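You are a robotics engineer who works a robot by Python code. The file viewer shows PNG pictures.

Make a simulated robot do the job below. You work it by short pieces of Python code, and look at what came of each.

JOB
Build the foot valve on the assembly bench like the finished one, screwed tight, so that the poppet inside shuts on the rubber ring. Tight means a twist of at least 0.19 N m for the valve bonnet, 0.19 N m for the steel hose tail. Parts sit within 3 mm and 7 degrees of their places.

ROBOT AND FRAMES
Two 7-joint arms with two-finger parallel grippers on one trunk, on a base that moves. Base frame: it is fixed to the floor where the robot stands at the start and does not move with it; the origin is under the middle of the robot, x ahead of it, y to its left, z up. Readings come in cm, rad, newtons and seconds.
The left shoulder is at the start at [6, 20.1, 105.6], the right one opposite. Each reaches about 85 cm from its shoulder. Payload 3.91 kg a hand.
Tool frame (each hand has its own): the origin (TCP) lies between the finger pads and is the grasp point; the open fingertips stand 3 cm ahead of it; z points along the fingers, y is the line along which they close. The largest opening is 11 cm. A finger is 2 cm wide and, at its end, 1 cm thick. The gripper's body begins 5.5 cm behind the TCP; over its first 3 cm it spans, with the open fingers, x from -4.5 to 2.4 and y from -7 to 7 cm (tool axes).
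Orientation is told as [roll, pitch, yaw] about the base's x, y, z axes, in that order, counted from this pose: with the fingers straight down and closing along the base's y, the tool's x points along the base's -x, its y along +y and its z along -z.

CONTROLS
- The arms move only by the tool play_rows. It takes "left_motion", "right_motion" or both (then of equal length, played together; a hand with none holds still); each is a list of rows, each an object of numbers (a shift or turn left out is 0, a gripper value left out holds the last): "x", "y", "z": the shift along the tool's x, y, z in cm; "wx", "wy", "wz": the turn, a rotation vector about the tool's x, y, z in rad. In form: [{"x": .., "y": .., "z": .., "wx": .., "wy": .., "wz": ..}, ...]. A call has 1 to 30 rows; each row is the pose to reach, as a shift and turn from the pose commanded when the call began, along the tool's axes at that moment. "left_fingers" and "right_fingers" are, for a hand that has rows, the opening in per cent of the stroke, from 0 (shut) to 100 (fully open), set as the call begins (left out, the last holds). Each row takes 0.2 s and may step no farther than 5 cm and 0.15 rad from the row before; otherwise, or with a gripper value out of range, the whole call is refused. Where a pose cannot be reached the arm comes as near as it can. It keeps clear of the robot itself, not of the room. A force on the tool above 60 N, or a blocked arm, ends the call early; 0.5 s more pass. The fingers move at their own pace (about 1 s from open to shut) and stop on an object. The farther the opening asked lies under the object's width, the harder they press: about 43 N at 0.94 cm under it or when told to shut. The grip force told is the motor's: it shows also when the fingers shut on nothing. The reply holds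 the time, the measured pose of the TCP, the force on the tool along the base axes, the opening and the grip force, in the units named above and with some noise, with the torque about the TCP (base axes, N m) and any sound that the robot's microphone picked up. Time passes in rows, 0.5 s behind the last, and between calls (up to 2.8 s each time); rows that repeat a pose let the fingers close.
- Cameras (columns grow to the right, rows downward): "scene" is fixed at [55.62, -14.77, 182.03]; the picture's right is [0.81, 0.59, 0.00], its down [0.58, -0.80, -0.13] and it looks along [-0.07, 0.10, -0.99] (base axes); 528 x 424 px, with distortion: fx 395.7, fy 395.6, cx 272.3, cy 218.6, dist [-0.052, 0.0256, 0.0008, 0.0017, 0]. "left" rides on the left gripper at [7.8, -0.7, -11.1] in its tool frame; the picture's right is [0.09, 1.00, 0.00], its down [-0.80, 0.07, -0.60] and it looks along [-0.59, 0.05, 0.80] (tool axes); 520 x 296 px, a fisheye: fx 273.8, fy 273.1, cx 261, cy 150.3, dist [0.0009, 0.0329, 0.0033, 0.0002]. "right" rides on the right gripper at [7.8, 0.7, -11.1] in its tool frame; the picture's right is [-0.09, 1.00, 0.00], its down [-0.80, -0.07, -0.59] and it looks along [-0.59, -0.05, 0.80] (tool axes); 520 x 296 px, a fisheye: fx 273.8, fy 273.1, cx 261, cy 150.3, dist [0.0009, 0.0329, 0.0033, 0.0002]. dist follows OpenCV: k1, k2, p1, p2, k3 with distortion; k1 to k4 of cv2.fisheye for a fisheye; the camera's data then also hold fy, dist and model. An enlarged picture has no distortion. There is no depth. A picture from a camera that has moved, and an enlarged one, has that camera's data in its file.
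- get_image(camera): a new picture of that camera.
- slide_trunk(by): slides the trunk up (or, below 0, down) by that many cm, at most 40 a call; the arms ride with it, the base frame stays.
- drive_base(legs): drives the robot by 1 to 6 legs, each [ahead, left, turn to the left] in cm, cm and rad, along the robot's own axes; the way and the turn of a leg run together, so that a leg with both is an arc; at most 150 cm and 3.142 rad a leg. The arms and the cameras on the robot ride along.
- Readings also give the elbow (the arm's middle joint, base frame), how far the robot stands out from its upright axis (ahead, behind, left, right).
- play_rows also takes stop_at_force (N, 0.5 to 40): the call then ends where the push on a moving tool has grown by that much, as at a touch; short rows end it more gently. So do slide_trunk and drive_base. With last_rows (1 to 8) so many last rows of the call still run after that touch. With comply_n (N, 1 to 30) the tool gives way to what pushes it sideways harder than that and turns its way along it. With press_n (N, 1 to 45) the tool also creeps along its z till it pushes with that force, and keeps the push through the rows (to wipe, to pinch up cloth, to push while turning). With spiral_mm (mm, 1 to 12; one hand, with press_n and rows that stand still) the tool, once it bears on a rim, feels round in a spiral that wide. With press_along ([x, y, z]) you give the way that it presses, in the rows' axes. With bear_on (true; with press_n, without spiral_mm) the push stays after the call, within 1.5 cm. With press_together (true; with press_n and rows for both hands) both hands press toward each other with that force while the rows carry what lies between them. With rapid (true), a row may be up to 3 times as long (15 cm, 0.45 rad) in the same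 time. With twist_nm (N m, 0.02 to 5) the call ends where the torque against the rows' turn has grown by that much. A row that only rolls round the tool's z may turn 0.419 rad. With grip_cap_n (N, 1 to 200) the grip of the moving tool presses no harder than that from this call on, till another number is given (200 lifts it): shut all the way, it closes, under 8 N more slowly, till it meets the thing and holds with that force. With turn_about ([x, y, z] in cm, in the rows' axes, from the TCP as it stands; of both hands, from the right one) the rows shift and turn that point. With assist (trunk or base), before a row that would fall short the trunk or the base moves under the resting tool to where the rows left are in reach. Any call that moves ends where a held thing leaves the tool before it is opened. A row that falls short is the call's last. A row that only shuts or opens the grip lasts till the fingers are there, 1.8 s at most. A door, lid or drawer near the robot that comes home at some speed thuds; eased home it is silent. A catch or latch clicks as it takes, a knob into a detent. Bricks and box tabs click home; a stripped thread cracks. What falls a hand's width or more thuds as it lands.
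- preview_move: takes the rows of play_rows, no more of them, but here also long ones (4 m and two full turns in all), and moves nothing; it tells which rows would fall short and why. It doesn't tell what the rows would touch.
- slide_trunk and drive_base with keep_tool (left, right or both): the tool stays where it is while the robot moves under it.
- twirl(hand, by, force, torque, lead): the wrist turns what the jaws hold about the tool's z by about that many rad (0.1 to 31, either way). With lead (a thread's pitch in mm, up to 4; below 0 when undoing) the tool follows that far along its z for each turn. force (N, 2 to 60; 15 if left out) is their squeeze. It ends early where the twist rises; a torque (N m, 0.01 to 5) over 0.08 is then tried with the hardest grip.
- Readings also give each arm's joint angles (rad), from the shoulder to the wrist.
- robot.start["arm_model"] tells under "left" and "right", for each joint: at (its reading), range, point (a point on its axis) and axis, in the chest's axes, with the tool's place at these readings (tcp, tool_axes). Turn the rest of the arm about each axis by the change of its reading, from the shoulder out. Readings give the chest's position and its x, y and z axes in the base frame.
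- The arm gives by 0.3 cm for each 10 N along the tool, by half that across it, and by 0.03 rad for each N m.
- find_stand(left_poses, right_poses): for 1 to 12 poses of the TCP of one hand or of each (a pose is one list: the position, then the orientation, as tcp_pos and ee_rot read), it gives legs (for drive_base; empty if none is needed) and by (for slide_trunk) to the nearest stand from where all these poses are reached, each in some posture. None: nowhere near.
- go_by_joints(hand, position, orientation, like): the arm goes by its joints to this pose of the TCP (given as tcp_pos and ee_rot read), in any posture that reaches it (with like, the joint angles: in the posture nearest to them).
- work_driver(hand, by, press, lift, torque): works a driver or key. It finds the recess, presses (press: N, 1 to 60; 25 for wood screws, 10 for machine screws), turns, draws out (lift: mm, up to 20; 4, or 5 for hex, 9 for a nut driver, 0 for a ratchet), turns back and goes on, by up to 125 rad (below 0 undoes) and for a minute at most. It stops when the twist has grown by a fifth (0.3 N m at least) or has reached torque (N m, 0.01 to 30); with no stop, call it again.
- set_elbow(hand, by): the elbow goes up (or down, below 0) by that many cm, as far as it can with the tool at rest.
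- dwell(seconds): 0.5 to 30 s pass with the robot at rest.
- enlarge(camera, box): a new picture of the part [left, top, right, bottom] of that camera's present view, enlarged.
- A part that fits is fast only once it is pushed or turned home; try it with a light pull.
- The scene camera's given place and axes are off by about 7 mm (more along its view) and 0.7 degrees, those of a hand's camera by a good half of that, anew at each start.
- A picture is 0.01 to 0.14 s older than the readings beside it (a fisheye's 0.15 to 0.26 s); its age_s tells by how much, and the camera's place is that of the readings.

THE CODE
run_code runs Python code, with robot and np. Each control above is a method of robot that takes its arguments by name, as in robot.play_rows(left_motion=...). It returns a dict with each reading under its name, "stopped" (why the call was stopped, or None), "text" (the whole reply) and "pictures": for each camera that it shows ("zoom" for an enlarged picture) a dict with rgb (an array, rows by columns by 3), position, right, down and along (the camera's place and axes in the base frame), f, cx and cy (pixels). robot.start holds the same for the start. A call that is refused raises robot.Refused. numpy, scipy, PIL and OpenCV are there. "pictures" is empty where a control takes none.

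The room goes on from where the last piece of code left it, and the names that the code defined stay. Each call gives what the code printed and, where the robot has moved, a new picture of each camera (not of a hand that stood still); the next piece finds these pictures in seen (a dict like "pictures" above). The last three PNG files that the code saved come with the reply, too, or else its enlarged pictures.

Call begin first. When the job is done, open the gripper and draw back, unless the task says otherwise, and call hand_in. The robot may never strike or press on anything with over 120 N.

Request:
begin()

```text
The code runs in /workdir/runs/start0.
clock: 0.0
left_tcp_pos: [37.71, 2.2, 111.4]
left_ee_rot: [-0.001, 0.002, 0.0]
left_contact_force: [-0.3, 0.7, -0.6]
left_wrist_torque: [-0.01, -0.04, 0.0]
left_width: 11.0
left_gripper_force: 0.0
left_joint angles: [-0.675, 0.374, 0.014, 1.623, -0.278, 1.381, 0.773]
left_elbow: [15.51, 23.65, 137.81]
right_tcp_pos: [32.96, -30.03, 114.87]
right_ee_rot: [-0.001, 0.001, 0.001]
right_contact_force: [-0.2, -0.4, 0.8]
right_wrist_torque: [0.01, -0.02, -0.02]
right_width: 11.02
right_gripper_force: 0.0
right_joint angles: [0.318, -0.136, 0.311, 1.765, -0.309, 1.506, 0.01]
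right_elbow: [1.54, -30.12, 137.53]
trunk travel left (down, up): [-50.0, 9.0]
robot x, y, heading: [-0.18, -0.18, -0.002]
stands out: [43.0, 28.7, 30.6, 37.0]
chest position: [0.12, 0.01, 105.57]
chest axes: [[1.0, 0.0, -0.0011], [0.0, 1.0, 0.0006], [0.0011, -0.0006, 1.0]]
at 0 s; pictures: scene, right, left
```

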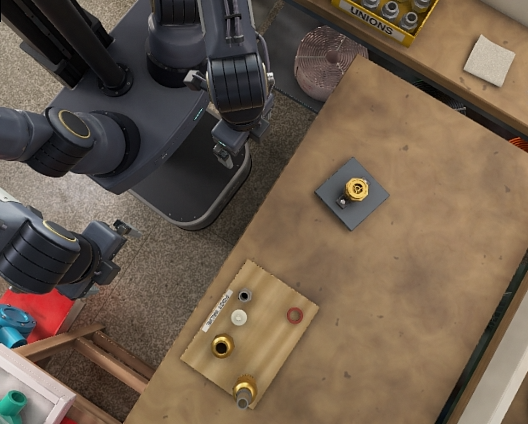

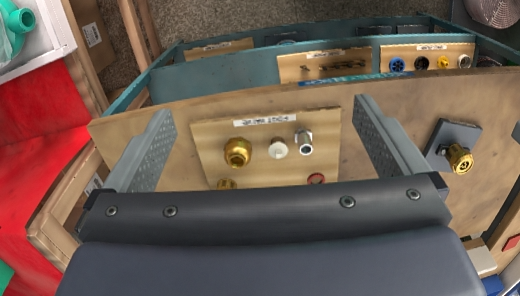

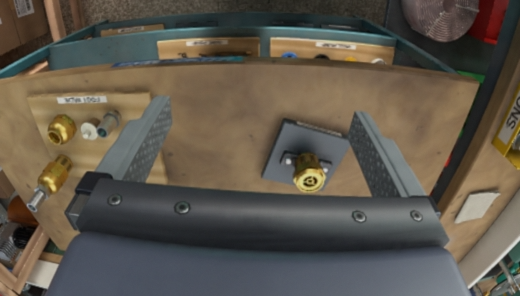

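```python
from PIL import Image
import cv2
print(robot.start.keys())
for k,v in robot.start['pictures'].items():
    print(k,{a:(b if a!='rgb' else b.shape) for a,b in v.items()})
def save(p,name,scale=1):
    im=Image.fromarray(p['rgb'] if isinstance(p,dict) else p)
    if scale!=1: im=im.resize((int(im.width*scale),int(im.height*scale)),Image.LANCZOS)
    im.save(name)
z1=robot.enlarge(camera='scene',box=[175,255,330,420]); 
z2=robot.enlarge(camera='scene',box=[305,150,400,240])
z3=robot.enlarge(camera='right',box=[190,100,345,200])
for z in (z1,z2,z3):
    print({a:(b if a!='rgb' else b.shape) for a,b in z['pictures']['zoom'].items()})
print(robot.start['arm_model'])
```

```text
dict_keys(['stopped', 'text', 'clock', 'left_tcp_pos', 'left_ee_rot', 'left_contact_force', 'left_wrist_torque', 'left_width', 'left_gripper_force', 'left_joint angles', 'left_elbow', 'right_tcp_pos', 'right_ee_rot', 'right_contact_force', 'right_wrist_torque', 'right_width', 'right_gripper_force', 'right_joint angles', 'right_elbow', 'trunk travel left (down, up)', 'robot x, y, heading', 'stands out', 'chest position', 'chest axes', 'pictures', 'arm_model'])
scene {'position': array([ 55.62, -14.77, 182.03]), 'right': array([0.8076, 0.5897, 0.    ]), 'down': array([ 0.5849, -0.8011, -0.1266]), 'along': array([-0.0747,  0.1023, -0.992 ]), 'f': 395.7, 'cx': 272.3, 'cy': 218.6, 'fy': 395.6, 'dist': array([-0.052 ,  0.0256,  0.0008,  0.0017,  0.    ]), 'model': 'radial', 'age_s': 0.105, 'rgb': (424, 528, 3)}
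right {'position': array([ 25.24, -29.33, 126.08]), 'right': array([8.810e-02, 9.961e-01, 2.000e-04]), 'down': array([ 0.8015, -0.071 ,  0.5938]), 'along': array([ 0.5914, -0.0522, -0.8047]), 'f': 273.8, 'cx': 261.0, 'cy': 150.3, 'fy': 273.1, 'dist': array([0.0009, 0.0329, 0.0033, 0.0002]), 'model': 'fisheye', 'age_s': 0.237, 'rgb': (296, 520, 3)}
left {'position': array([ 29.99,   1.56, 122.61]), 'right': array([-8.800e-02,  9.961e-01,  5.000e-04]), 'down': array([0.8017, 0.0705, 0.5935]), 'along': array([ 0.5911,  0.0526, -0.8048]), 'f': 273.8, 'cx': 261.0, 'cy': 150.3, 'fy': 273.1, 'dist': array([0.0009, 0.0329, 0.0033, 0.0002]), 'model': 'fisheye', 'age_s': 0.24, 'rgb': (296, 520, 3)}
{'position': array([ 55.62, -14.77, 182.03]), 'right': array([0.8076, 0.5897, 0.    ]), 'down': array([ 0.5849, -0.8011, -0.1266]), 'along': array([-0.0747,  0.1023, -0.992 ]), 'f': 1002.2, 'cx': 315.5, 'cy': -92.4, 'age_s': 0.105, 'rgb': (425, 528, 3)}
{'position': array([ 55.62, -14.77, 182.03]), 'right': array([0.8076, 0.5897, 0.    ]), 'down': array([ 0.5849, -0.8011, -0.1266]), 'along': array([-0.0747,  0.1023, -0.992 ]), 'f': 1857.4, 'cx': -114.1, 'cy': 324.0, 'age_s': 0.105, 'rgb': (425, 528, 3)}
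{'position': array([ 25.24, -29.33, 126.08]), 'right': array([8.810e-02, 9.961e-01, 2.000e-04]), 'down': array([ 0.8015, -0.071 ,  0.5938]), 'along': array([ 0.5914, -0.0522, -0.8047]), 'f': 883.1, 'cx': 236.9, 'cy': 260.8, 'age_s': 0.237, 'rgb': (520, 520, 3)}
{'left': {'at': [-0.67474, 0.37333, 0.01379, 1.62263, -0.27821, 1.38108, 0.77336], 'range': [[-2.25147, 2.25147], [-1.46608, 2.05949], [-2.56563, 2.56563], [0.03491, 2.6529], [-2.86234, 2.86234], [-2.00713, 2.00713], [-3.00197, 3.00197]], 'point': [[5.9, 14.67, -15.1], [5.88, 20.2, 0.02], [8.76, 21.27, 9.68], [15.47, 23.78, 32.23], [22.49, 16.93, 30.36], [37.4, 2.37, 26.38], [37.41, 2.36, 19.38]], 'axis': [[-0.0011, 0.3434, 0.9392], [0.625, 0.7333, -0.2675], [-0.2837, -0.1058, -0.9531], [0.635, 0.724, -0.2694], [-0.7029, 0.6862, 0.1874], [0.6986, 0.7155, 0.0004], [-0.0012, 0.0005, 1.0]], 'slides': [False, False, False, False, False, False, False], 'tcp': [37.43, 2.36, 5.88], 'tool_axes': [[-1.0, 0.0, -0.0012], [0.0, 1.0, -0.0005], [0.0012, -0.0005, -1.0]]}, 'right': {'at': [0.31765, -0.13526, 0.30997, 1.76366, -0.30927, 1.50622, 0.01012], 'range': [[-2.25147, 2.25147], [-1.46608, 2.05949], [-2.56563, 2.56563], [0.03491, 2.6529], [-2.86234, 2.86234], [-2.00713, 2.00713], [-3.00197, 3.00197]], 'point': [[5.9, -14.57, -15.08], [5.88, -20.08, 0.04], [4.57, -23.12, 9.63], [1.51, -30.21, 31.99], [11.48, -30.11, 31.36], [32.65, -29.91, 30.02], [32.66, -29.91, 23.02]], 'axis': [[0.0011, 0.3424, -0.9396], [0.312, 0.8925, 0.3256], [-0.1292, -0.2997, 0.9453], [0.01, 0.9528, 0.3034], [0.998, 0.0097, -0.0633], [-0.0098, 1.0, -0.0003], [0.0012, -0.0003, -1.0]], 'slides': [False, False, False, False, False, False, False], 'tcp': [32.68, -29.91, 9.52], 'tool_axes': [[-1.0, 0.0004, -0.0012], [0.0004, 1.0, -0.0003], [0.0012, -0.0003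, -1.0]]}}
at 0 s; pictures: 002_zoom.png, 003_zoom.png, 004_zoom.png
```

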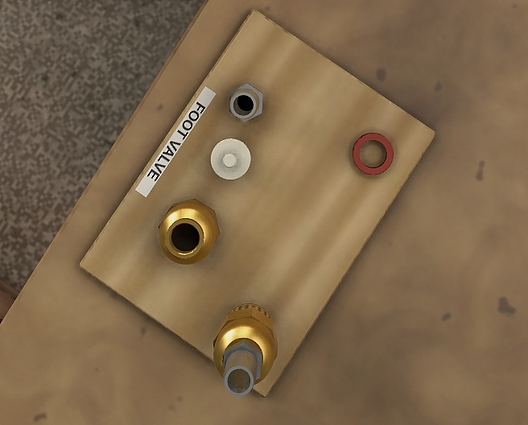

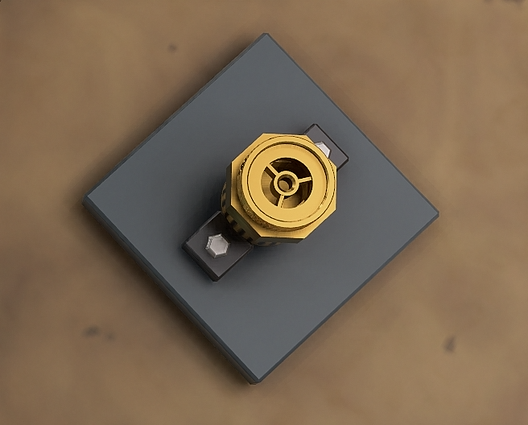

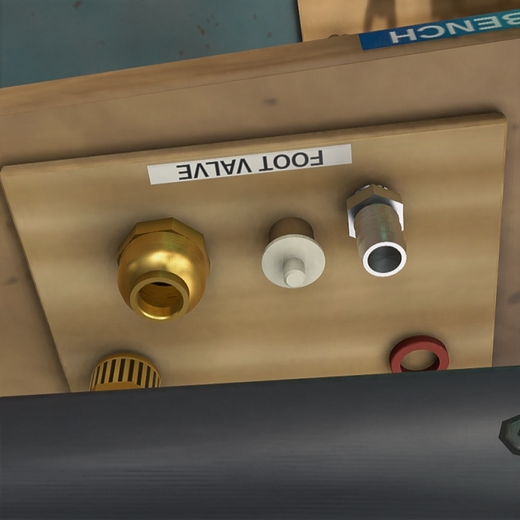

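```python
z1=robot.enlarge(camera='left',box=[20,110,130,215]); 
z2=robot.enlarge(camera='left',box=[255,110,355,210])
z3=robot.enlarge(camera='right',box=[415,110,495,190])
```

```text
at 0 s; pictures: 005_zoom.png, 006_zoom.png, 007_zoom.png
```

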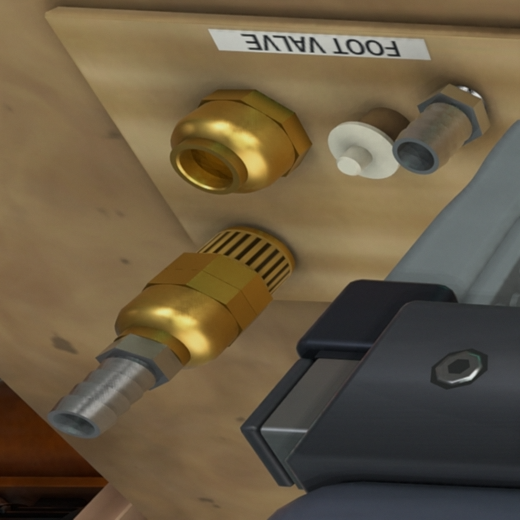

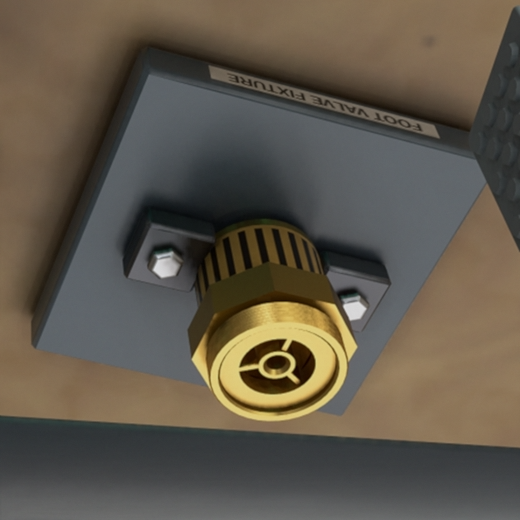

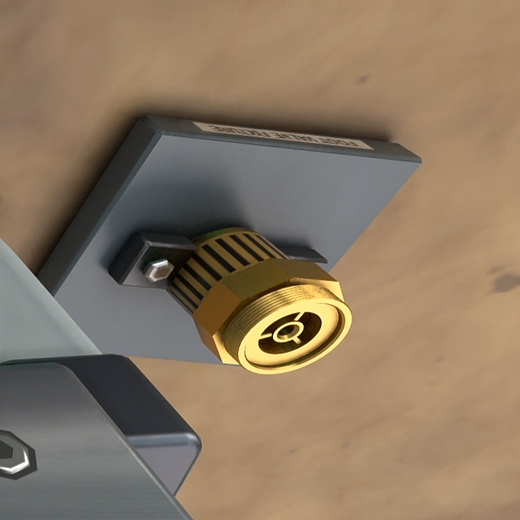

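```python
from scipy.spatial.transform import Rotation as Rot
from scipy.optimize import least_squares
np.set_printoptions(precision=3,suppress=True,linewidth=160)
def ray(p,u,v):
    f=p['f']; fy=p.get('fy',f)
    x=(u-p['cx'])/f; y=(v-p['cy'])/fy
    m=p.get('model')
    if m=='fisheye':
        K=np.array([[f,0,p['cx']],[0,fy,p['cy']],[0,0,1]])
        x,y=cv2.fisheye.undistortPoints(np.array([[[u,v]]],float),K,np.array(p['dist'],float))[0,0]
    elif m=='radial':
        K=np.array([[f,0,p['cx']],[0,fy,p['cy']],[0,0,1]])
        x,y=cv2.undistortPoints(np.array([[[u,v]]],float),K,np.array(p['dist'],float))[0,0]
    d=np.array(p['along'])+x*np.array(p['right'])+y*np.array(p['down'])
    return np.array(p['position'],float),d/np.linalg.norm(d)
def proj(p,X):
    X=np.atleast_2d(X)-np.array(p['position'])
    c=np.stack([X@np.array(p['right']),X@np.array(p['down']),X@np.array(p['along'])],1)
    f=p['f']; fy=p.get('fy',f); m=p.get('model')
    K=np.array([[f,0,p['cx']],[0,fy,p['cy']],[0,0,1]])
    if m=='fisheye':
        return cv2.fisheye.projectPoints(c[None].astype(float),np.zeros(3),np.zeros(3),K,np.array(p['dist'],float))[0][0]
    if m=='radial':
        return cv2.projectPoints(c.astype(float),np.zeros(3),np.zeros(3),K,np.array(p['dist'],float))[0][:,0]
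    return np.stack([f*c[:,0]/c[:,2]+p['cx'],fy*c[:,1]/c[:,2]+p['cy']],1)
def tri(obs):
    A=np.zeros((3,3));b=np.zeros(3);R=[]
    for p,u,v in obs:
        o,d=ray(p,u,v);M=np.eye(3)-np.outer(d,d);A+=M;b+=M@o;R.append((o,M))
    X=np.linalg.solve(A,b)
    return X,np.array([np.linalg.norm(M@(X-o)) for o,M in R])
def onz(p,u,v,z):
    o,d=ray(p,u,v); return o+d*(z-o[2])/d[2]
Z=lambda z:z['pictures']['zoom']
L1,L2,R3=Z(z1),Z(z2),Z(z3)
sc=robot.start['pictures']['scene']
S1=dict(position=sc['position'],right=sc['right'],down=sc['down'],along=sc['along'],f=1002.2,cx=315.5,cy=-92.4)
S2=dict(S1,f=1857.4,cx=-114.1,cy=324.0)
rc=robot.start['pictures']['right']
R1=dict(position=rc['position'],right=rc['right'],down=rc['down'],along=rc['along'],f=883.1,cx=236.9,cy=260.8)
print(L1['position'],L1['along'],L1['f'],L1['cx'],L1['cy'])
print('body',tri([(S2,286,184),(L2,277,363),(R3,290,331)]), tri([(L2,277,363),(R3,290,331)]))
print('bonnet top',tri([(S1,185,236),(L1,201,165),(R1,160,297)]))
print('poppet top',tri([(S1,229,160),(L1,348,167),(R1,295,278)]))
print('tail top',tri([(S1,243,104),(L1,415,157),(R1,384,259)]))
print('ring',tri([(S1,373,153),(R1,419,358)]))
print('fin top',tri([(S1,238,381),(L1,74,423)]))
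print('tray corner',tri([(S1,80,266),(L1,47,10),(R1,1,170)]))
print('tray corner',tri([(S1,253,10),(R1,506,120)]))
print('fixture corner',tri([(S2,83,201),(L2,150,68),(R3,160,135)]))
```

```text
[ 29.99   1.56 122.61] [ 0.591  0.053 -0.805] 768.5 918.0 212.0
body (array([61.074, 12.803, 88.173]), array([0.209, 0.132, 0.268])) (array([61.67 , 13.116, 87.619]), array([0.002, 0.002]))
bonnet top (array([ 56.817, -36.613,  86.218]), array([0.162, 0.178, 0.071]))
poppet top (array([ 56.148, -28.659,  86.153]), array([0.318, 0.389, 0.083]))
tail top (array([ 54.181, -23.717,  87.522]), array([0.298, 0.385, 0.164]))
ring (array([ 66.855, -20.649,  81.985]), array([0.01, 0.01]))
fin top (array([ 67.197, -40.799,  96.163]), array([0.318, 0.318]))
tray corner (array([ 50.456, -45.726,  81.226]), array([0.441, 0.249, 0.268]))
tray corner (array([ 49.159, -16.449,  82.169]), array([0.063, 0.063]))
fixture corner (array([53.053,  7.401, 82.535]), array([0.269, 0.35 , 0.32 ]))
at 0 s; pictures: none, as the robot has not moved
```

```python
for uv in [(358,55),(300,142),(240,238),(180,335),(125,422)]:
    print('edge',onz(sc,*uv,80.5))
for uv in [(250,165),(235,195),(205,225)]:
    print('base',onz(sc,*uv,20),onz(sc,*uv,30))
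poses=[[61.5,13,90,0,0,0],[61.5,13,105,0,0,0],[66.8,-20.6,84.5,0,0,0],[56.8,-36.6,85,0,0,0],[61.5,13,92,0,0,1.5],[61.5,13,92,0,0,-1.5]]
r=robot.find_stand(right_poses=poses); print(r['text'])
r=robot.find_stand(left_poses=poses); print(r['text'])
save(sc,'sc.png',2)
```

```text
edge [40.183 46.421 80.5  ]
edge [41.806 16.623 80.5  ]
edge [ 44.23  -13.263  80.5  ]
edge [ 46.61  -41.766  80.5  ]
edge [ 48.388 -66.642  80.5  ]
base [22.428 14.769 20.   ] [24.477 12.946 30.   ]
base [25.029  0.782 20.   ] [26.917 -0.177 30.   ]
base [ 22.546 -16.595  20.   ] [ 24.587 -16.483  30.   ]
legs: [[7.5, 7.5, 0.0], [0.0, 0.0, 0.262]]
by: 0.0
legs: [[15.0, -22.5, 0.0]]
by: 0.0
at 0 s; pictures: scene, sc.png
```

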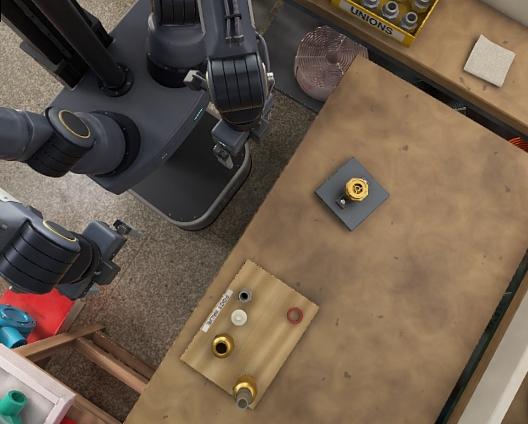

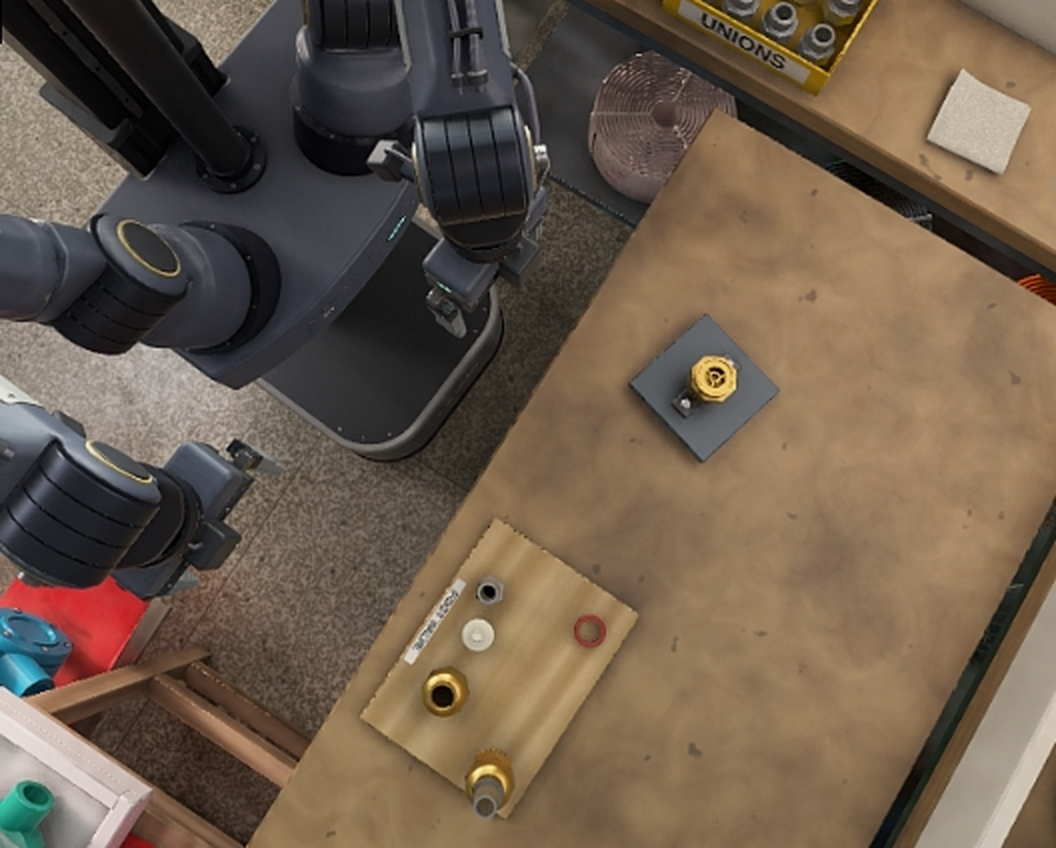

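```python
R0=np.diag([-1.,1,-1])
def e2R(e): return Rot.from_euler('xyz',e).as_matrix()@R0
def R2e(R): return Rot.from_matrix(R@R0.T).as_euler('xyz')
state={'r':robot.start}
def upd(r):
    state['r']=r; return r
def pose(h,r=None):
    r=r or state['r']
    return np.array(r[h+'_tcp_pos'],float),e2R(r[h+'_ee_rot'])
def rep(r,h='right'):
    print(h,'t',r['clock'],'pos',r[h+'_tcp_pos'],'rot',r[h+'_ee_rot'],'F',r[h+'_contact_force'],'T',r[h+'_wrist_torque'],'w',r[h+'_width'],'g',r[h+'_gripper_force'],'stop',r['stopped'])
def rows_to(p0,Ra,p1,Rb,step=3.0,astep=0.12,hold=0):
    d=Ra.T@(np.array(p1,float)-p0); w=Rot.from_matrix(Ra.T@Rb).as_rotvec()
    n=int(max(1,np.ceil(np.linalg.norm(d)/step),np.ceil(np.linalg.norm(w)/astep)))
    rows=[dict(zip(['x','y','z','wx','wy','wz'],map(float,np.r_[d,w]*(i+1)/n))) for i in range(n)]
    return rows+[rows[-1]]*hold
r=upd(robot.drive_base(legs=[[8,12,0]]))
print(r['text'])
```

```text
clock: 1.7
left_tcp_pos: [45.63, 14.46, 111.38]
left_ee_rot: [0.001, 0.003, 0.0]
left_contact_force: [0.3, 0.3, 0.1]
left_wrist_torque: [-0.01, 0.01, -0.01]
left_width: 11.0
left_gripper_force: 0.0
left_joint angles: [-0.675, 0.374, 0.014, 1.621, -0.278, 1.382, 0.773]
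left_elbow: [23.89, 35.48, 137.76]
right_tcp_pos: [40.97, -17.85, 114.94]
right_ee_rot: [0.001, 0.002, 0.001]
right_contact_force: [-0.2, 0.1, -0.3]
right_wrist_torque: [0.02, 0.0, 0.0]
right_width: 11.02
right_gripper_force: 0.0
right_joint angles: [0.318, -0.134, 0.309, 1.763, -0.309, 1.508, 0.01]
right_elbow: [9.92, -17.97, 137.72]
trunk travel left (down, up): [-50.0, 9.0]
robot x, y, heading: [8.03, 12.25, -0.002]
stands out: [43.0, 28.7, 30.6, 37.0]
chest position: [8.05, 12.11, 105.58]
chest axes: [[1.0, 0.0, -0.0014], [0.0, 1.0, 0.0003], [0.0014, -0.0003, 1.0]]
at 2 s; pictures: scene, right, left
```

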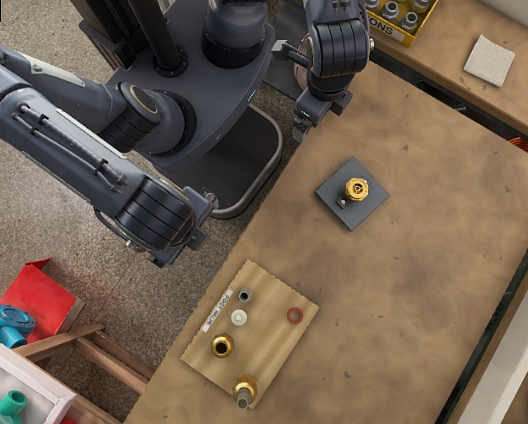

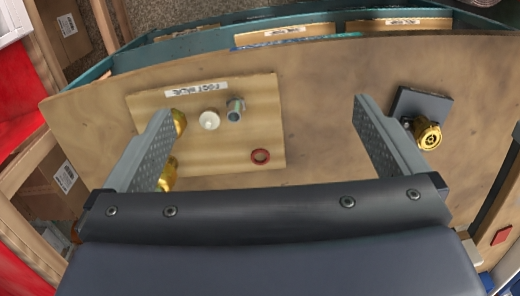

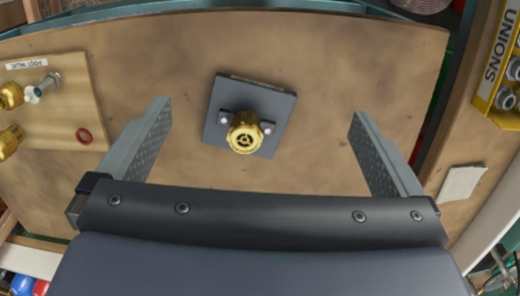

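```python
P=[]
for i in range(8):
    r=upd(robot.dwell(seconds=0.5)); P.append(r['right_tcp_pos']+r['right_ee_rot']+r['left_tcp_pos']+r['left_ee_rot'] if isinstance(r['right_tcp_pos'],list) else np.r_[r['right_tcp_pos'],r['right_ee_rot'],r['left_tcp_pos'],r['left_ee_rot']])
P=np.array(P); print(P.mean(0)); print(P.std(0)*10)
cmd={'right':(P.mean(0)[:3],e2R(P.mean(0)[3:6])),'left':(P.mean(0)[6:9],e2R(P.mean(0)[9:12]))}
def sideR(az,tilt):
    # fingers point to azimuth az, tilted down by tilt, camera below
    h=np.array([np.cos(az),np.sin(az),0]);u=np.array([0,0,1.])
    z=h*np.cos(tilt)-u*np.sin(tilt); x=-h*np.sin(tilt)-u*np.cos(tilt)
    return np.stack([x,np.cross(z,x),z],1)
for az in (-np.pi/2,-1.2):
    Rl=sideR(az,np.radians(42))
    pl=np.array([61.5,13,91])-15*np.array([np.cos(az),np.sin(az),0])
    print(pl,R2e(Rl))
    rows=rows_to(*cmd['left'],pl,Rl,step=4,astep=0.12)
    print(len(rows),robot.preview_move(left_motion=rows)['text'])
```

```text
[ 40.921 -17.889 114.95    0.001   0.001   0.001  45.581  14.421 111.4     0.001   0.002   0.   ]
[0.033 0.033 0.    0.    0.    0.    0.033 0.033 0.    0.    0.    0.   ]
[61.5 28.  91. ] [ 0.    -0.838 -1.571]
15 every row is in reach
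[56.065 26.981 91.   ] [ 0.    -0.838 -1.2  ]
12 every row is in reach
at 6 s; pictures: scene
```

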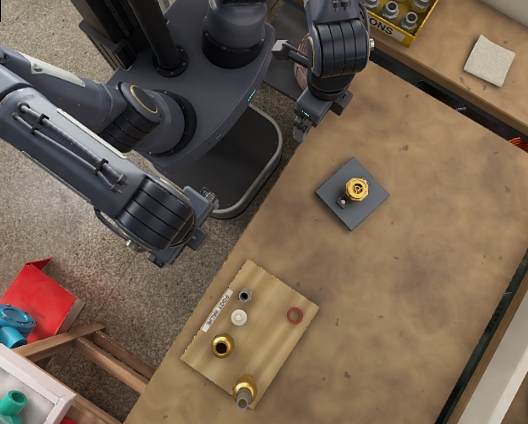

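```python
def move(h,p=None,R=None,step=3.0,astep=0.12,hold=1,fingers=None,verbose=True,**kw):
    p0,Ra=cmd[h]
    p=p0 if p is None else np.array(p,float); R=Ra if R is None else R
    rows=rows_to(p0,Ra,p,R,step,astep,0)
    assert len(rows)<=30,len(rows)
    rows=(rows+[rows[-1]]*hold)[:30]
    a={h+'_motion':rows}
    if fingers is not None: a[h+'_fingers']=fingers
    r=upd(robot.play_rows(**a,**kw))
    pm,Rm=pose(h,r)
    if r['stopped'] or any(k in kw for k in ('press_n','comply_n')) or np.linalg.norm(pm-p)>1.0:
        cmd[h]=(pm,Rm); print('   [cmd reset]',r['text'].split('clock')[0][:400])
    else: cmd[h]=(p,R)
    if verbose: rep(r,h)
    return r
def goto(h,p,R=None,**kw):
    # free-air move, with the bookkeeping reset to the measured pose and one correction
    R=cmd[h][1] if R is None else R
    r=move(h,p,R,verbose=False,**kw)
    if r['stopped']: rep(r,h); return r
    pm,Rm=pose(h,r)
    if np.linalg.norm(pm-p)>0.04 or Rot.from_matrix(Rm.T@R).magnitude()>0.003:
        cmd[h]=(pm,Rm); r=move(h,p,R,verbose=False,hold=2)
    rep(r,h); return r
RL=sideR(-np.pi/2,np.radians(42))
r=move('left',[55,28,108],e2R([0,-0.2,-1.3]))
r=goto('left',[61.5,28,96],RL)
print(r['text'])
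```

```text
left t 9.1 pos [54.96, 27.91, 108.14] rot [-0.001, -0.203, -1.299] F [0.1, 0.1, 0.2] T [0.01, 0.03, -0.01] w 11.0 g 0.0 stop None
left t 11.5 pos [61.48, 27.98, 95.97] rot [-0.002, -0.834, -1.569] F [0.3, 0.6, -0.1] T [0.01, 0.01, -0.01] w 11.0 g 0.2 stop None
clock: 11.5
left_tcp_pos: [61.48, 27.98, 95.97]
left_ee_rot: [-0.002, -0.834, -1.569]
left_contact_force: [0.3, 0.6, -0.1]
left_mean force: [-0.21, 0.17, -0.24]
left_wrist_torque: [0.01, 0.01, -0.01]
left_width: 11.0
left_gripper_force: 0.2
left_joint angles: [0.398, 0.749, 0.337, 1.447, 0.29, 1.063, -1.862]
left_elbow: [35.28, 48.94, 125.82]
right_tcp_pos: [40.94, -17.92, 115.04]
right_ee_rot: [-0.001, 0.001, 0.001]
right_contact_force: [0.3, 0.5, 0.5]
right_mean force: [0.6, 0.37, -0.07]
right_wrist_torque: [-0.02, 0.01, 0.01]
right_width: 11.02
right_gripper_force: 0.0
right_joint angles: [0.318, -0.138, 0.309, 1.765, -0.309, 1.508, 0.009]
right_elbow: [9.67, -18.25, 137.51]
left joints allow a turn about the tool's z of: [1.92, -5.236]
trunk travel left (down, up): [-50.0, 9.0]
robot x, y, heading: [8.02, 12.24, -0.002]
stands out: [60.5, 28.7, 44.3, 37.0]
chest position: [8.07, 12.15, 105.58]
chest axes: [[1.0, -0.0001, -0.0016], [0.0001, 1.0, -0.0001], [0.0016, 0.0001, 1.0]]
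at 12 s; pictures: scene, left
```

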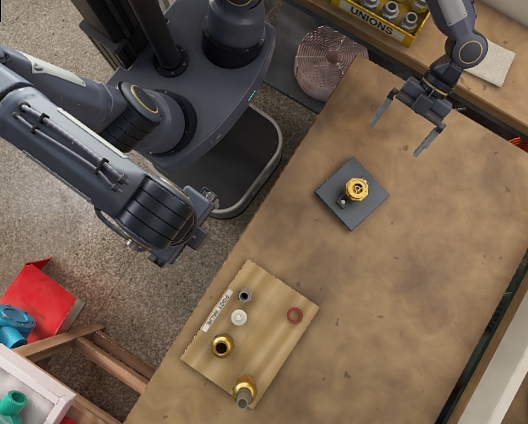

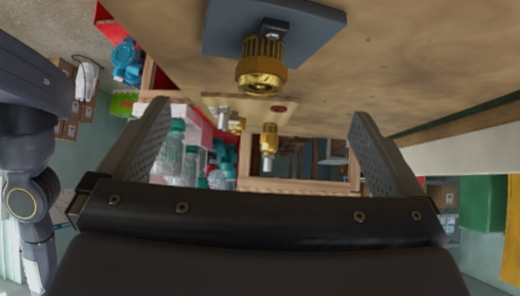

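```python
r=goto('left',[61.5,27,89.5],RL,step=2)
def zoom(cam,X,half):
    p=robot.get_image(camera=cam)['pictures'][cam]
    u,v=proj(p,X)[0]
    H,W=p['rgb'].shape[:2]
    u=np.clip(u,half,W-half); v=np.clip(v,half,H-half)
    return Z(robot.enlarge(camera=cam,box=[float(u-half),float(v-half),float(u+half),float(v+half)]))
a=zoom('left',[61.5,13,86],45)
b=zoom('left',[61,-28,86],45)
for p in (a,b): print({k:(v if k!='rgb' else v.shape) for k,v in p.items()})
save(a['rgb'][::-1,::-1],'a.png',2);save(b['rgb'][::-1,::-1],'b.png',2)
```

```text
left t 13.4 pos [61.54, 27.12, 89.5] rot [-0.002, -0.833, -1.568] F [-0.4, 0.2, 0.5] T [-0.01, 0.0, 0.01] w 11.0 g 0.0 stop None
{'position': array([60.79, 40.82, 91.36]), 'right': array([ 0.996,  0.06 , -0.068]), 'down': array([ 0.073, -0.097,  0.993]), 'along': array([ 0.053, -0.994, -0.101]), 'f': 1532.8, 'cx': 293.1, 'cy': 405.7, 'age_s': 0.245, 'rgb': (520, 520, 3)}
{'position': array([60.79, 40.82, 91.36]), 'right': array([ 0.996,  0.06 , -0.068]), 'down': array([ 0.073, -0.097,  0.993]), 'along': array([ 0.053, -0.994, -0.101]), 'f': 1539.2, 'cx': 341.6, 'cy': 228.1, 'age_s': 0.245, 'rgb': (520, 520, 3)}
at 13 s; pictures: scene, left, a.png, b.png
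```

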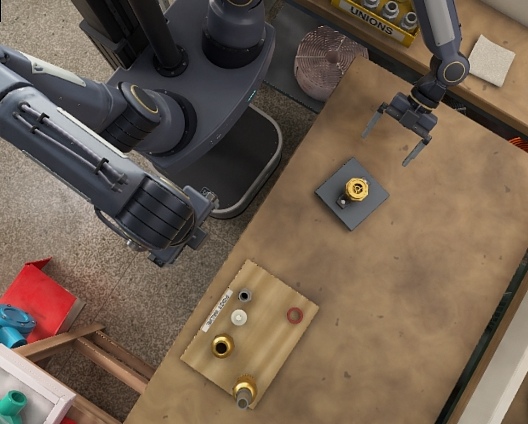

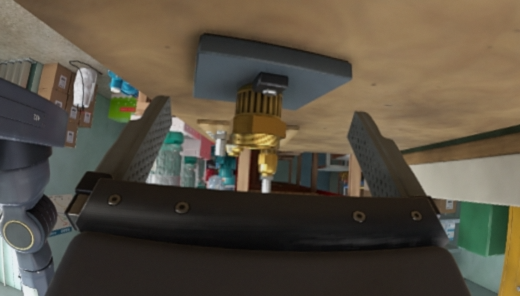

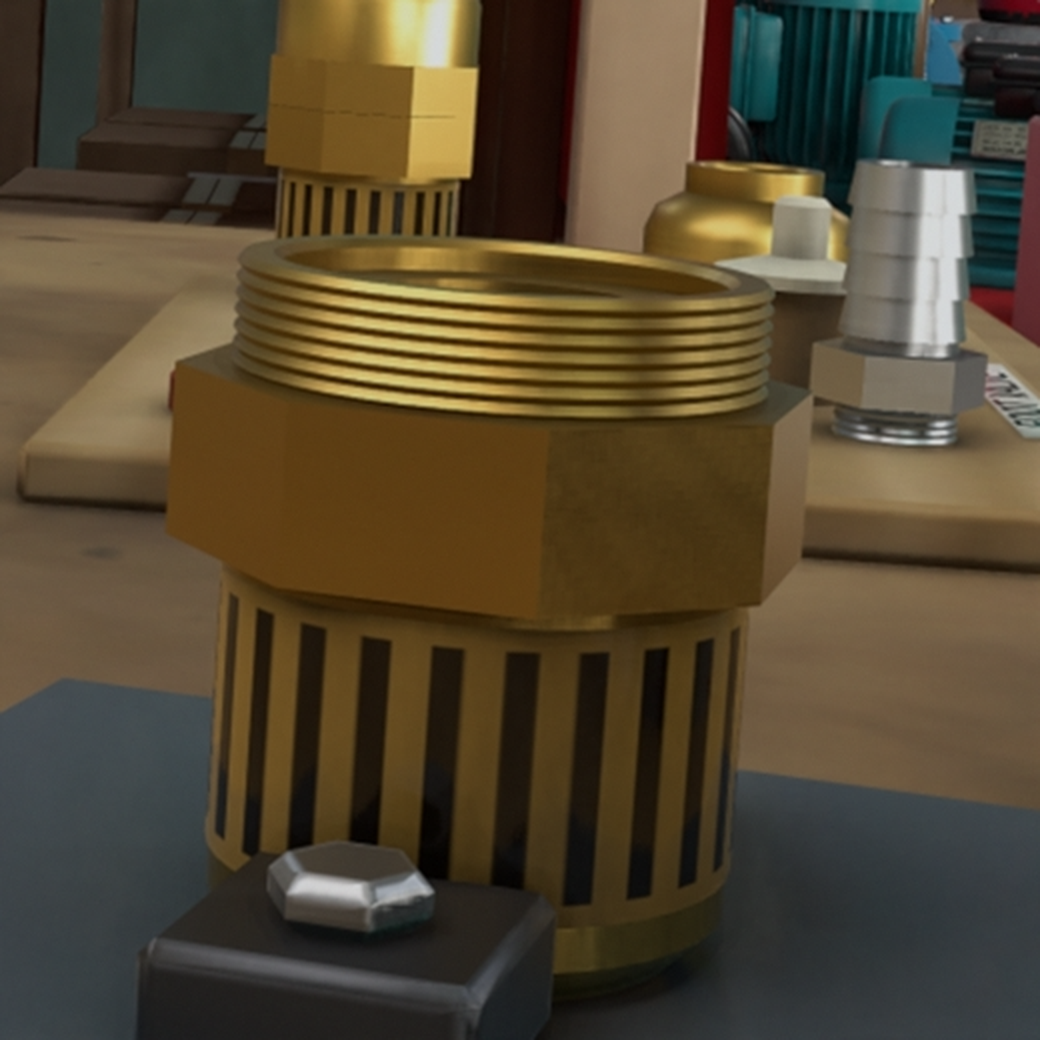

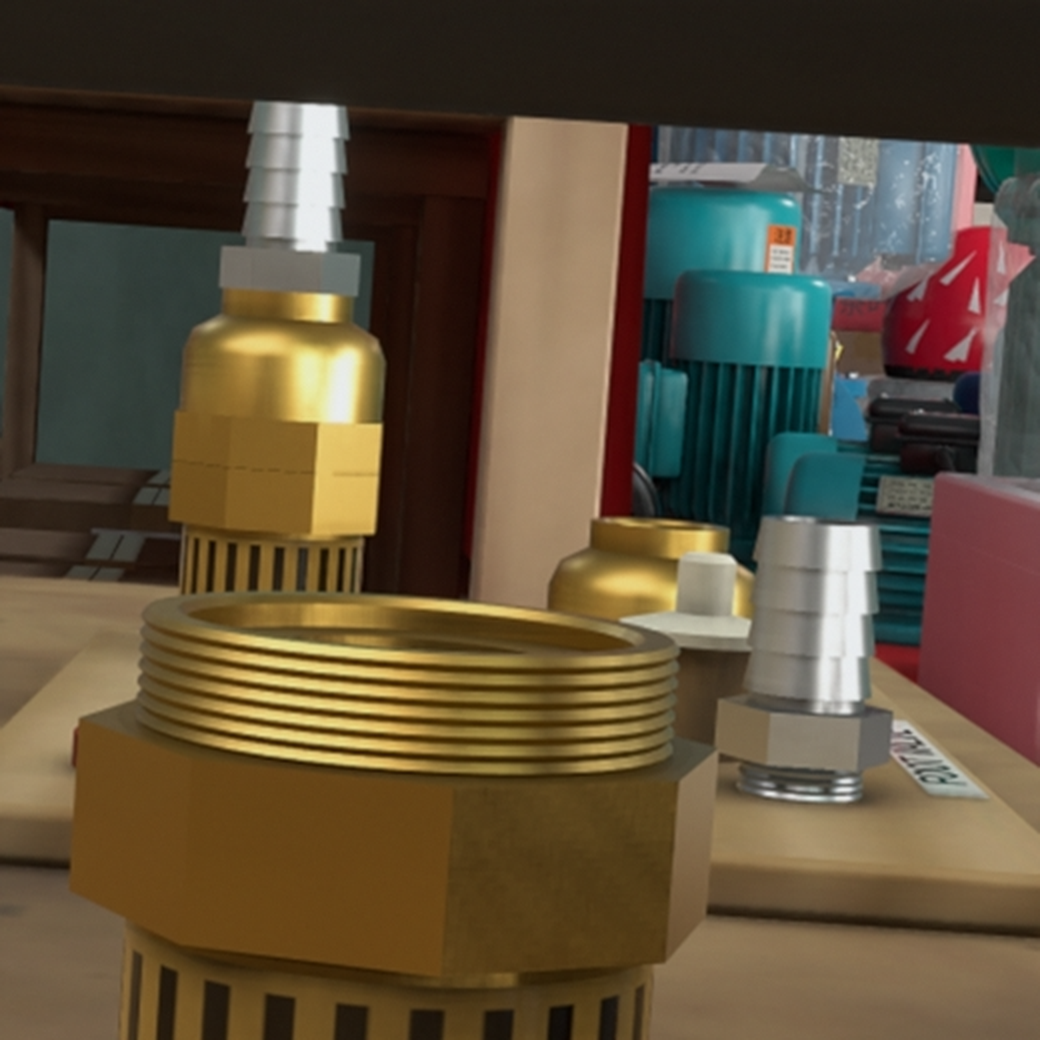

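```python
LB0=a; LB1=b
cmd['right']=pose('right')
r=move('right',[58,5,108],e2R([0,0,0]),step=4)
views=[]
def snap(cam,X,half):
    z=zoom(cam,X,half); z['tcp']=pose(cam); return z
B=np.array([61.5,13,87.7])
r=goto('right',[61.5,13,94],e2R([0,0,0]))
views.append(snap('right',B,50))
r=goto('right',[61.5,13,94],e2R([0,0,1.57]))
views.append(snap('right',B,50))
print(r['text'])
save(views[0],'a.png',2);save(views[1],'b.png',2)
```

```text
right t 16.3 pos [57.97, 5.25, 107.98] rot [-0.001, 0.001, 0.001] F [0.1, -0.8, -0.2] T [0.01, 0.05, 0.02] w 11.02 g 0.1 stop None
right t 18.7 pos [61.37, 12.86, 94.19] rot [-0.001, 0.001, 0.001] F [0.3, 1.0, 0.0] T [-0.03, 0.0, 0.01] w 11.02 g 0.1 stop None
right t 22.6 pos [61.51, 12.94, 93.96] rot [-0.007, 0.001, 1.566] F [0.3, 0.0, 0.3] T [0.02, 0.02, -0.01] w 11.02 g 0.1 stop None
clock: 22.6
left_tcp_pos: [61.53, 27.13, 89.45]
left_ee_rot: [-0.001, -0.835, -1.568]
left_contact_force: [-0.3, 0.0, -0.1]
left_mean force: [0.28, -0.18, 0.18]
left_wrist_torque: [0.01, 0.03, 0.01]
left_width: 11.0
left_gripper_force: 0.1
left_joint angles: [0.424, 0.869, 0.333, 1.468, 0.276, 0.946, -1.937]
left_elbow: [37.75, 49.61, 122.44]
right_tcp_pos: [61.51, 12.94, 93.96]
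right_ee_rot: [-0.007, 0.001, 1.566]
right_contact_force: [0.3, 0.0, 0.3]
right_mean force: [-0.49, 0.12, -0.02]
right_wrist_torque: [0.02, 0.02, -0.01]
right_width: 11.02
right_gripper_force: 0.1
right_joint angles: [-0.093, 1.035, 0.653, 1.279, -0.901, 1.302, -0.635]
right_elbow: [43.17, -11.49, 122.69]
right joints allow a turn about the tool's z of: [4.712, -2.443]
trunk travel left (down, up): [-50.0, 9.0]
robot x, y, heading: [8.02, 12.24, -0.002]
stands out: [60.5, 28.7, 45.1, 31.2]
chest position: [8.27, 12.21, 105.53]
chest axes: [[1.0, -0.0001, -0.0026], [0.0001, 1.0, -0.0007], [0.0026, 0.0007, 1.0]]
at 23 s; pictures: scene, right, a.png, b.png
```

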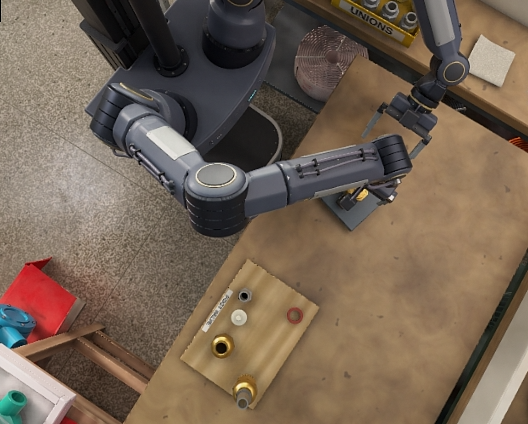

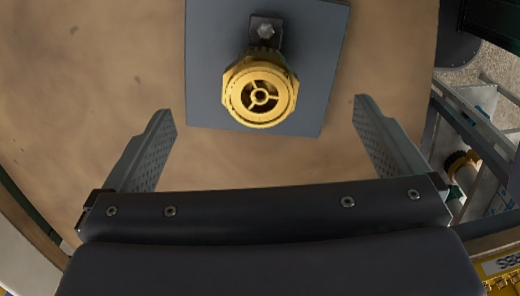

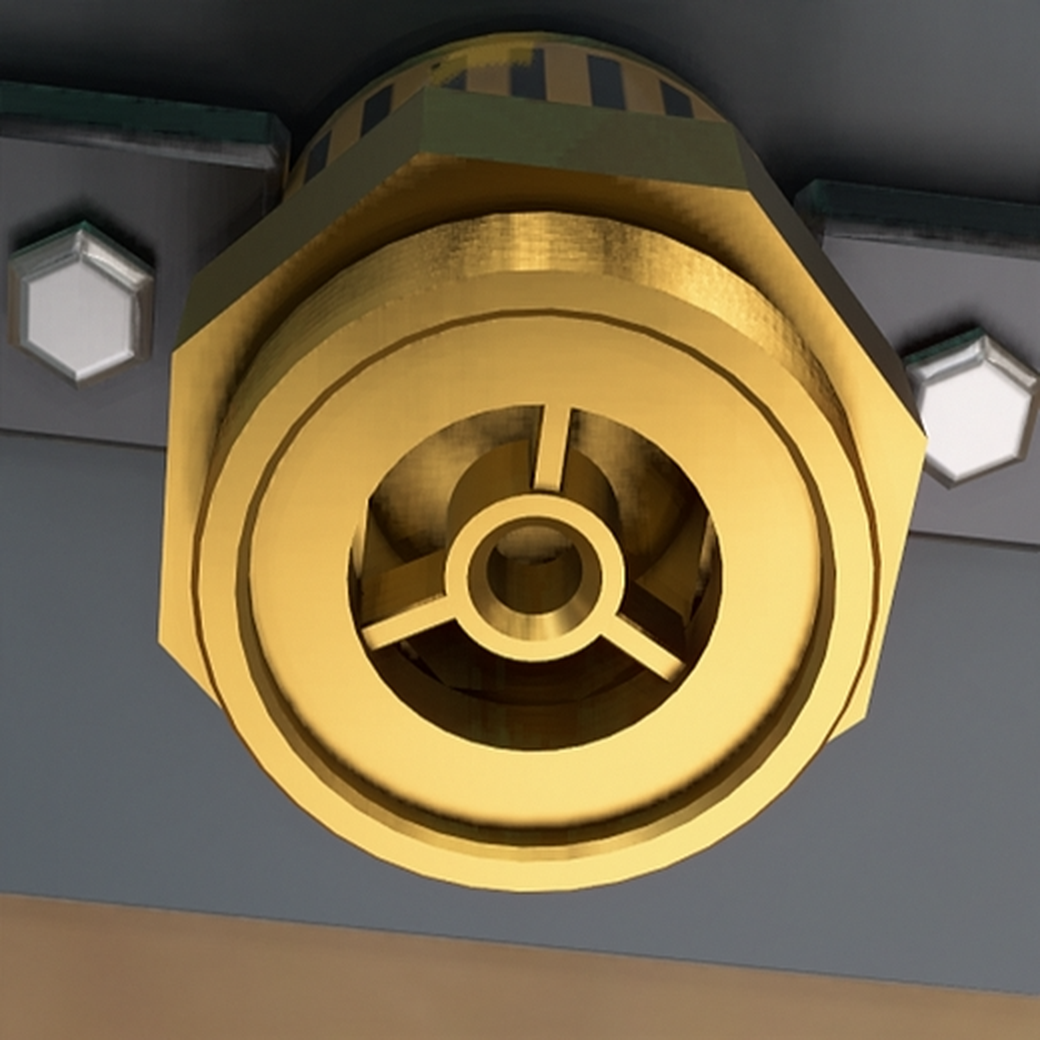

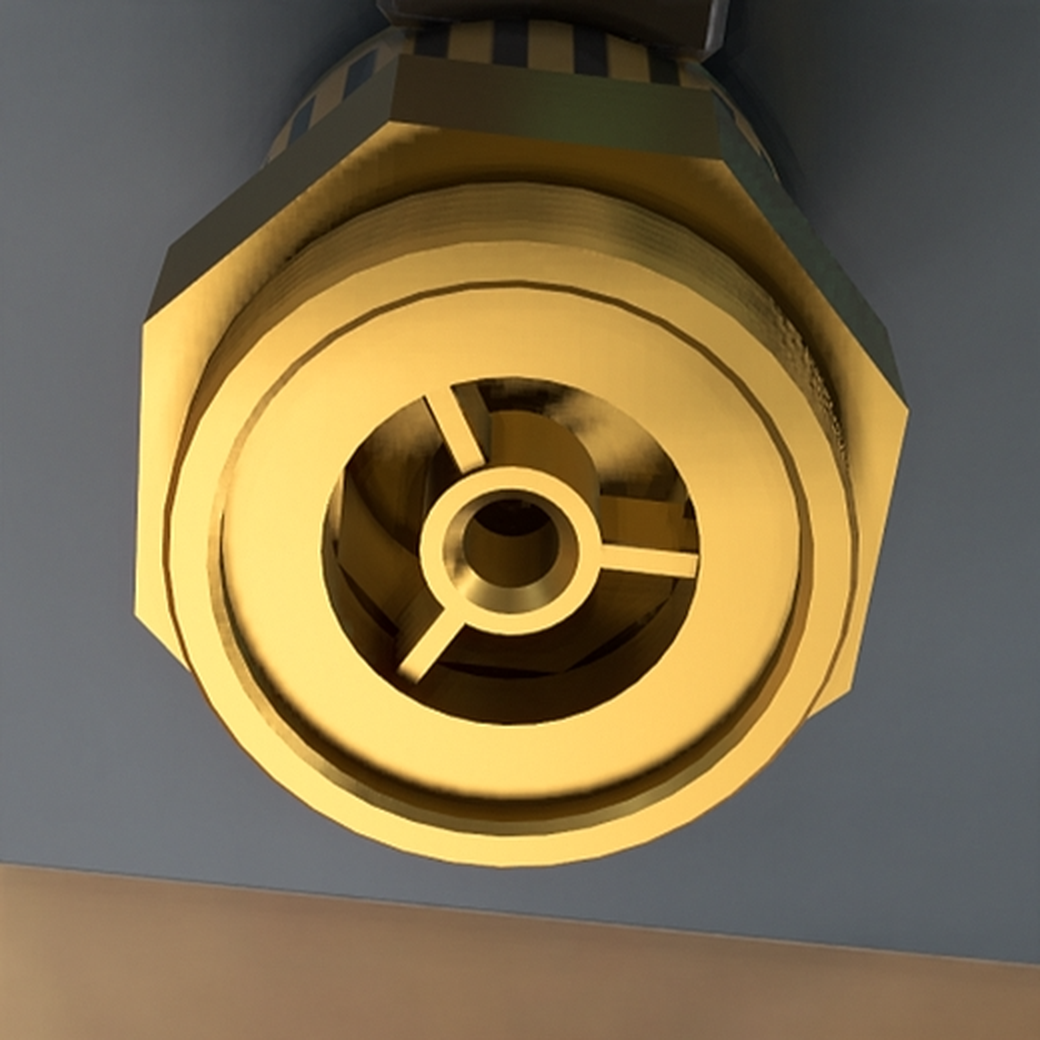

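```python
for p,yaw in [([61.5,13,94],2.9),([61.5,13,102],2.0),([59,10,99],0.8),([61.5,13,92.5],-0.7),([57,13,100],0.0)]:
    r=goto('right',p,e2R([0,0,yaw]))
    views.append(snap('right',B,50))
W=np.vstack([np.hstack([v['rgb'] for v in views[2:5]]),np.hstack([v['rgb'] for v in views[5:7]]+[views[0]['rgb']])])
save(W,'a.png')
for v in views: print(v['position'],v['tcp'][0],R2e(v['tcp'][1]), v['tcp'][1].T@(v['position']-v['tcp'][0]), v['tcp'][1].T@v['along'])
```

```text
right t 26.1 pos [61.56, 12.87, 94.01] rot [-0.001, -0.003, 2.897] F [0.7, 0.7, -0.2] T [-0.03, 0.01, -0.01] w 11.02 g 0.0 stop None
right t 28.8 pos [61.34, 13.04, 101.92] rot [-0.006, 0.003, 2.001] F [-0.2, 0.4, -0.6] T [0.0, 0.0, 0.01] w 11.02 g 0.1 stop None
right t 32.2 pos [58.93, 9.93, 98.98] rot [0.006, 0.006, 0.809] F [0.0, 0.4, 0.4] T [0.01, 0.0, -0.01] w 11.02 g 0.1 stop None
right t 35.9 pos [61.52, 12.95, 92.53] rot [0.002, -0.001, -0.705] F [0.7, 0.6, 0.0] T [-0.01, 0.01, 0.0] w 11.02 g 0.0 stop None
right t 38.3 pos [56.89, 13.05, 100.05] rot [-0.006, 0.004, 0.002] F [0.3, -0.8, -0.3] T [0.02, 0.02, -0.01] w 11.02 g 0.1 stop None
[ 53.67  13.44 105.2 ] [61.37 12.86 94.19] [-0.001  0.001  0.001] [  7.71    0.577 -11.003] [-0.591 -0.05   0.805]
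[ 60.61   4.9  105.08] [61.51 12.94 93.96] [-0.007  0.001  1.566] [  8.055   0.784 -11.118] [-0.593 -0.052  0.803]
[ 69.    10.19 105.17] [61.56 12.87 94.01] [-0.001 -0.003  2.897] [  7.834   0.787 -11.184] [-0.592 -0.051  0.805]
[ 64.05   5.62 113.18] [ 61.34  13.04 101.92] [-0.006  0.003  2.001] [  7.908   0.564 -11.24 ] [-0.591 -0.053  0.805]
[ 53.41   4.76 110.15] [58.93  9.93 98.98] [0.006 0.006 0.809] [  7.618   0.493 -11.122] [-0.592 -0.053  0.804]
[ 55.95  18.41 103.66] [61.52 12.95 92.53] [ 0.002 -0.001 -0.705] [  7.769   0.571 -11.137] [-0.591 -0.05   0.805]
[ 49.16  13.75 111.09] [ 56.89  13.05 100.05] [-0.006  0.004  0.002] [  7.773   0.649 -11.013] [-0.592 -0.052  0.804]
at 38 s; pictures: scene, right, a.png
```

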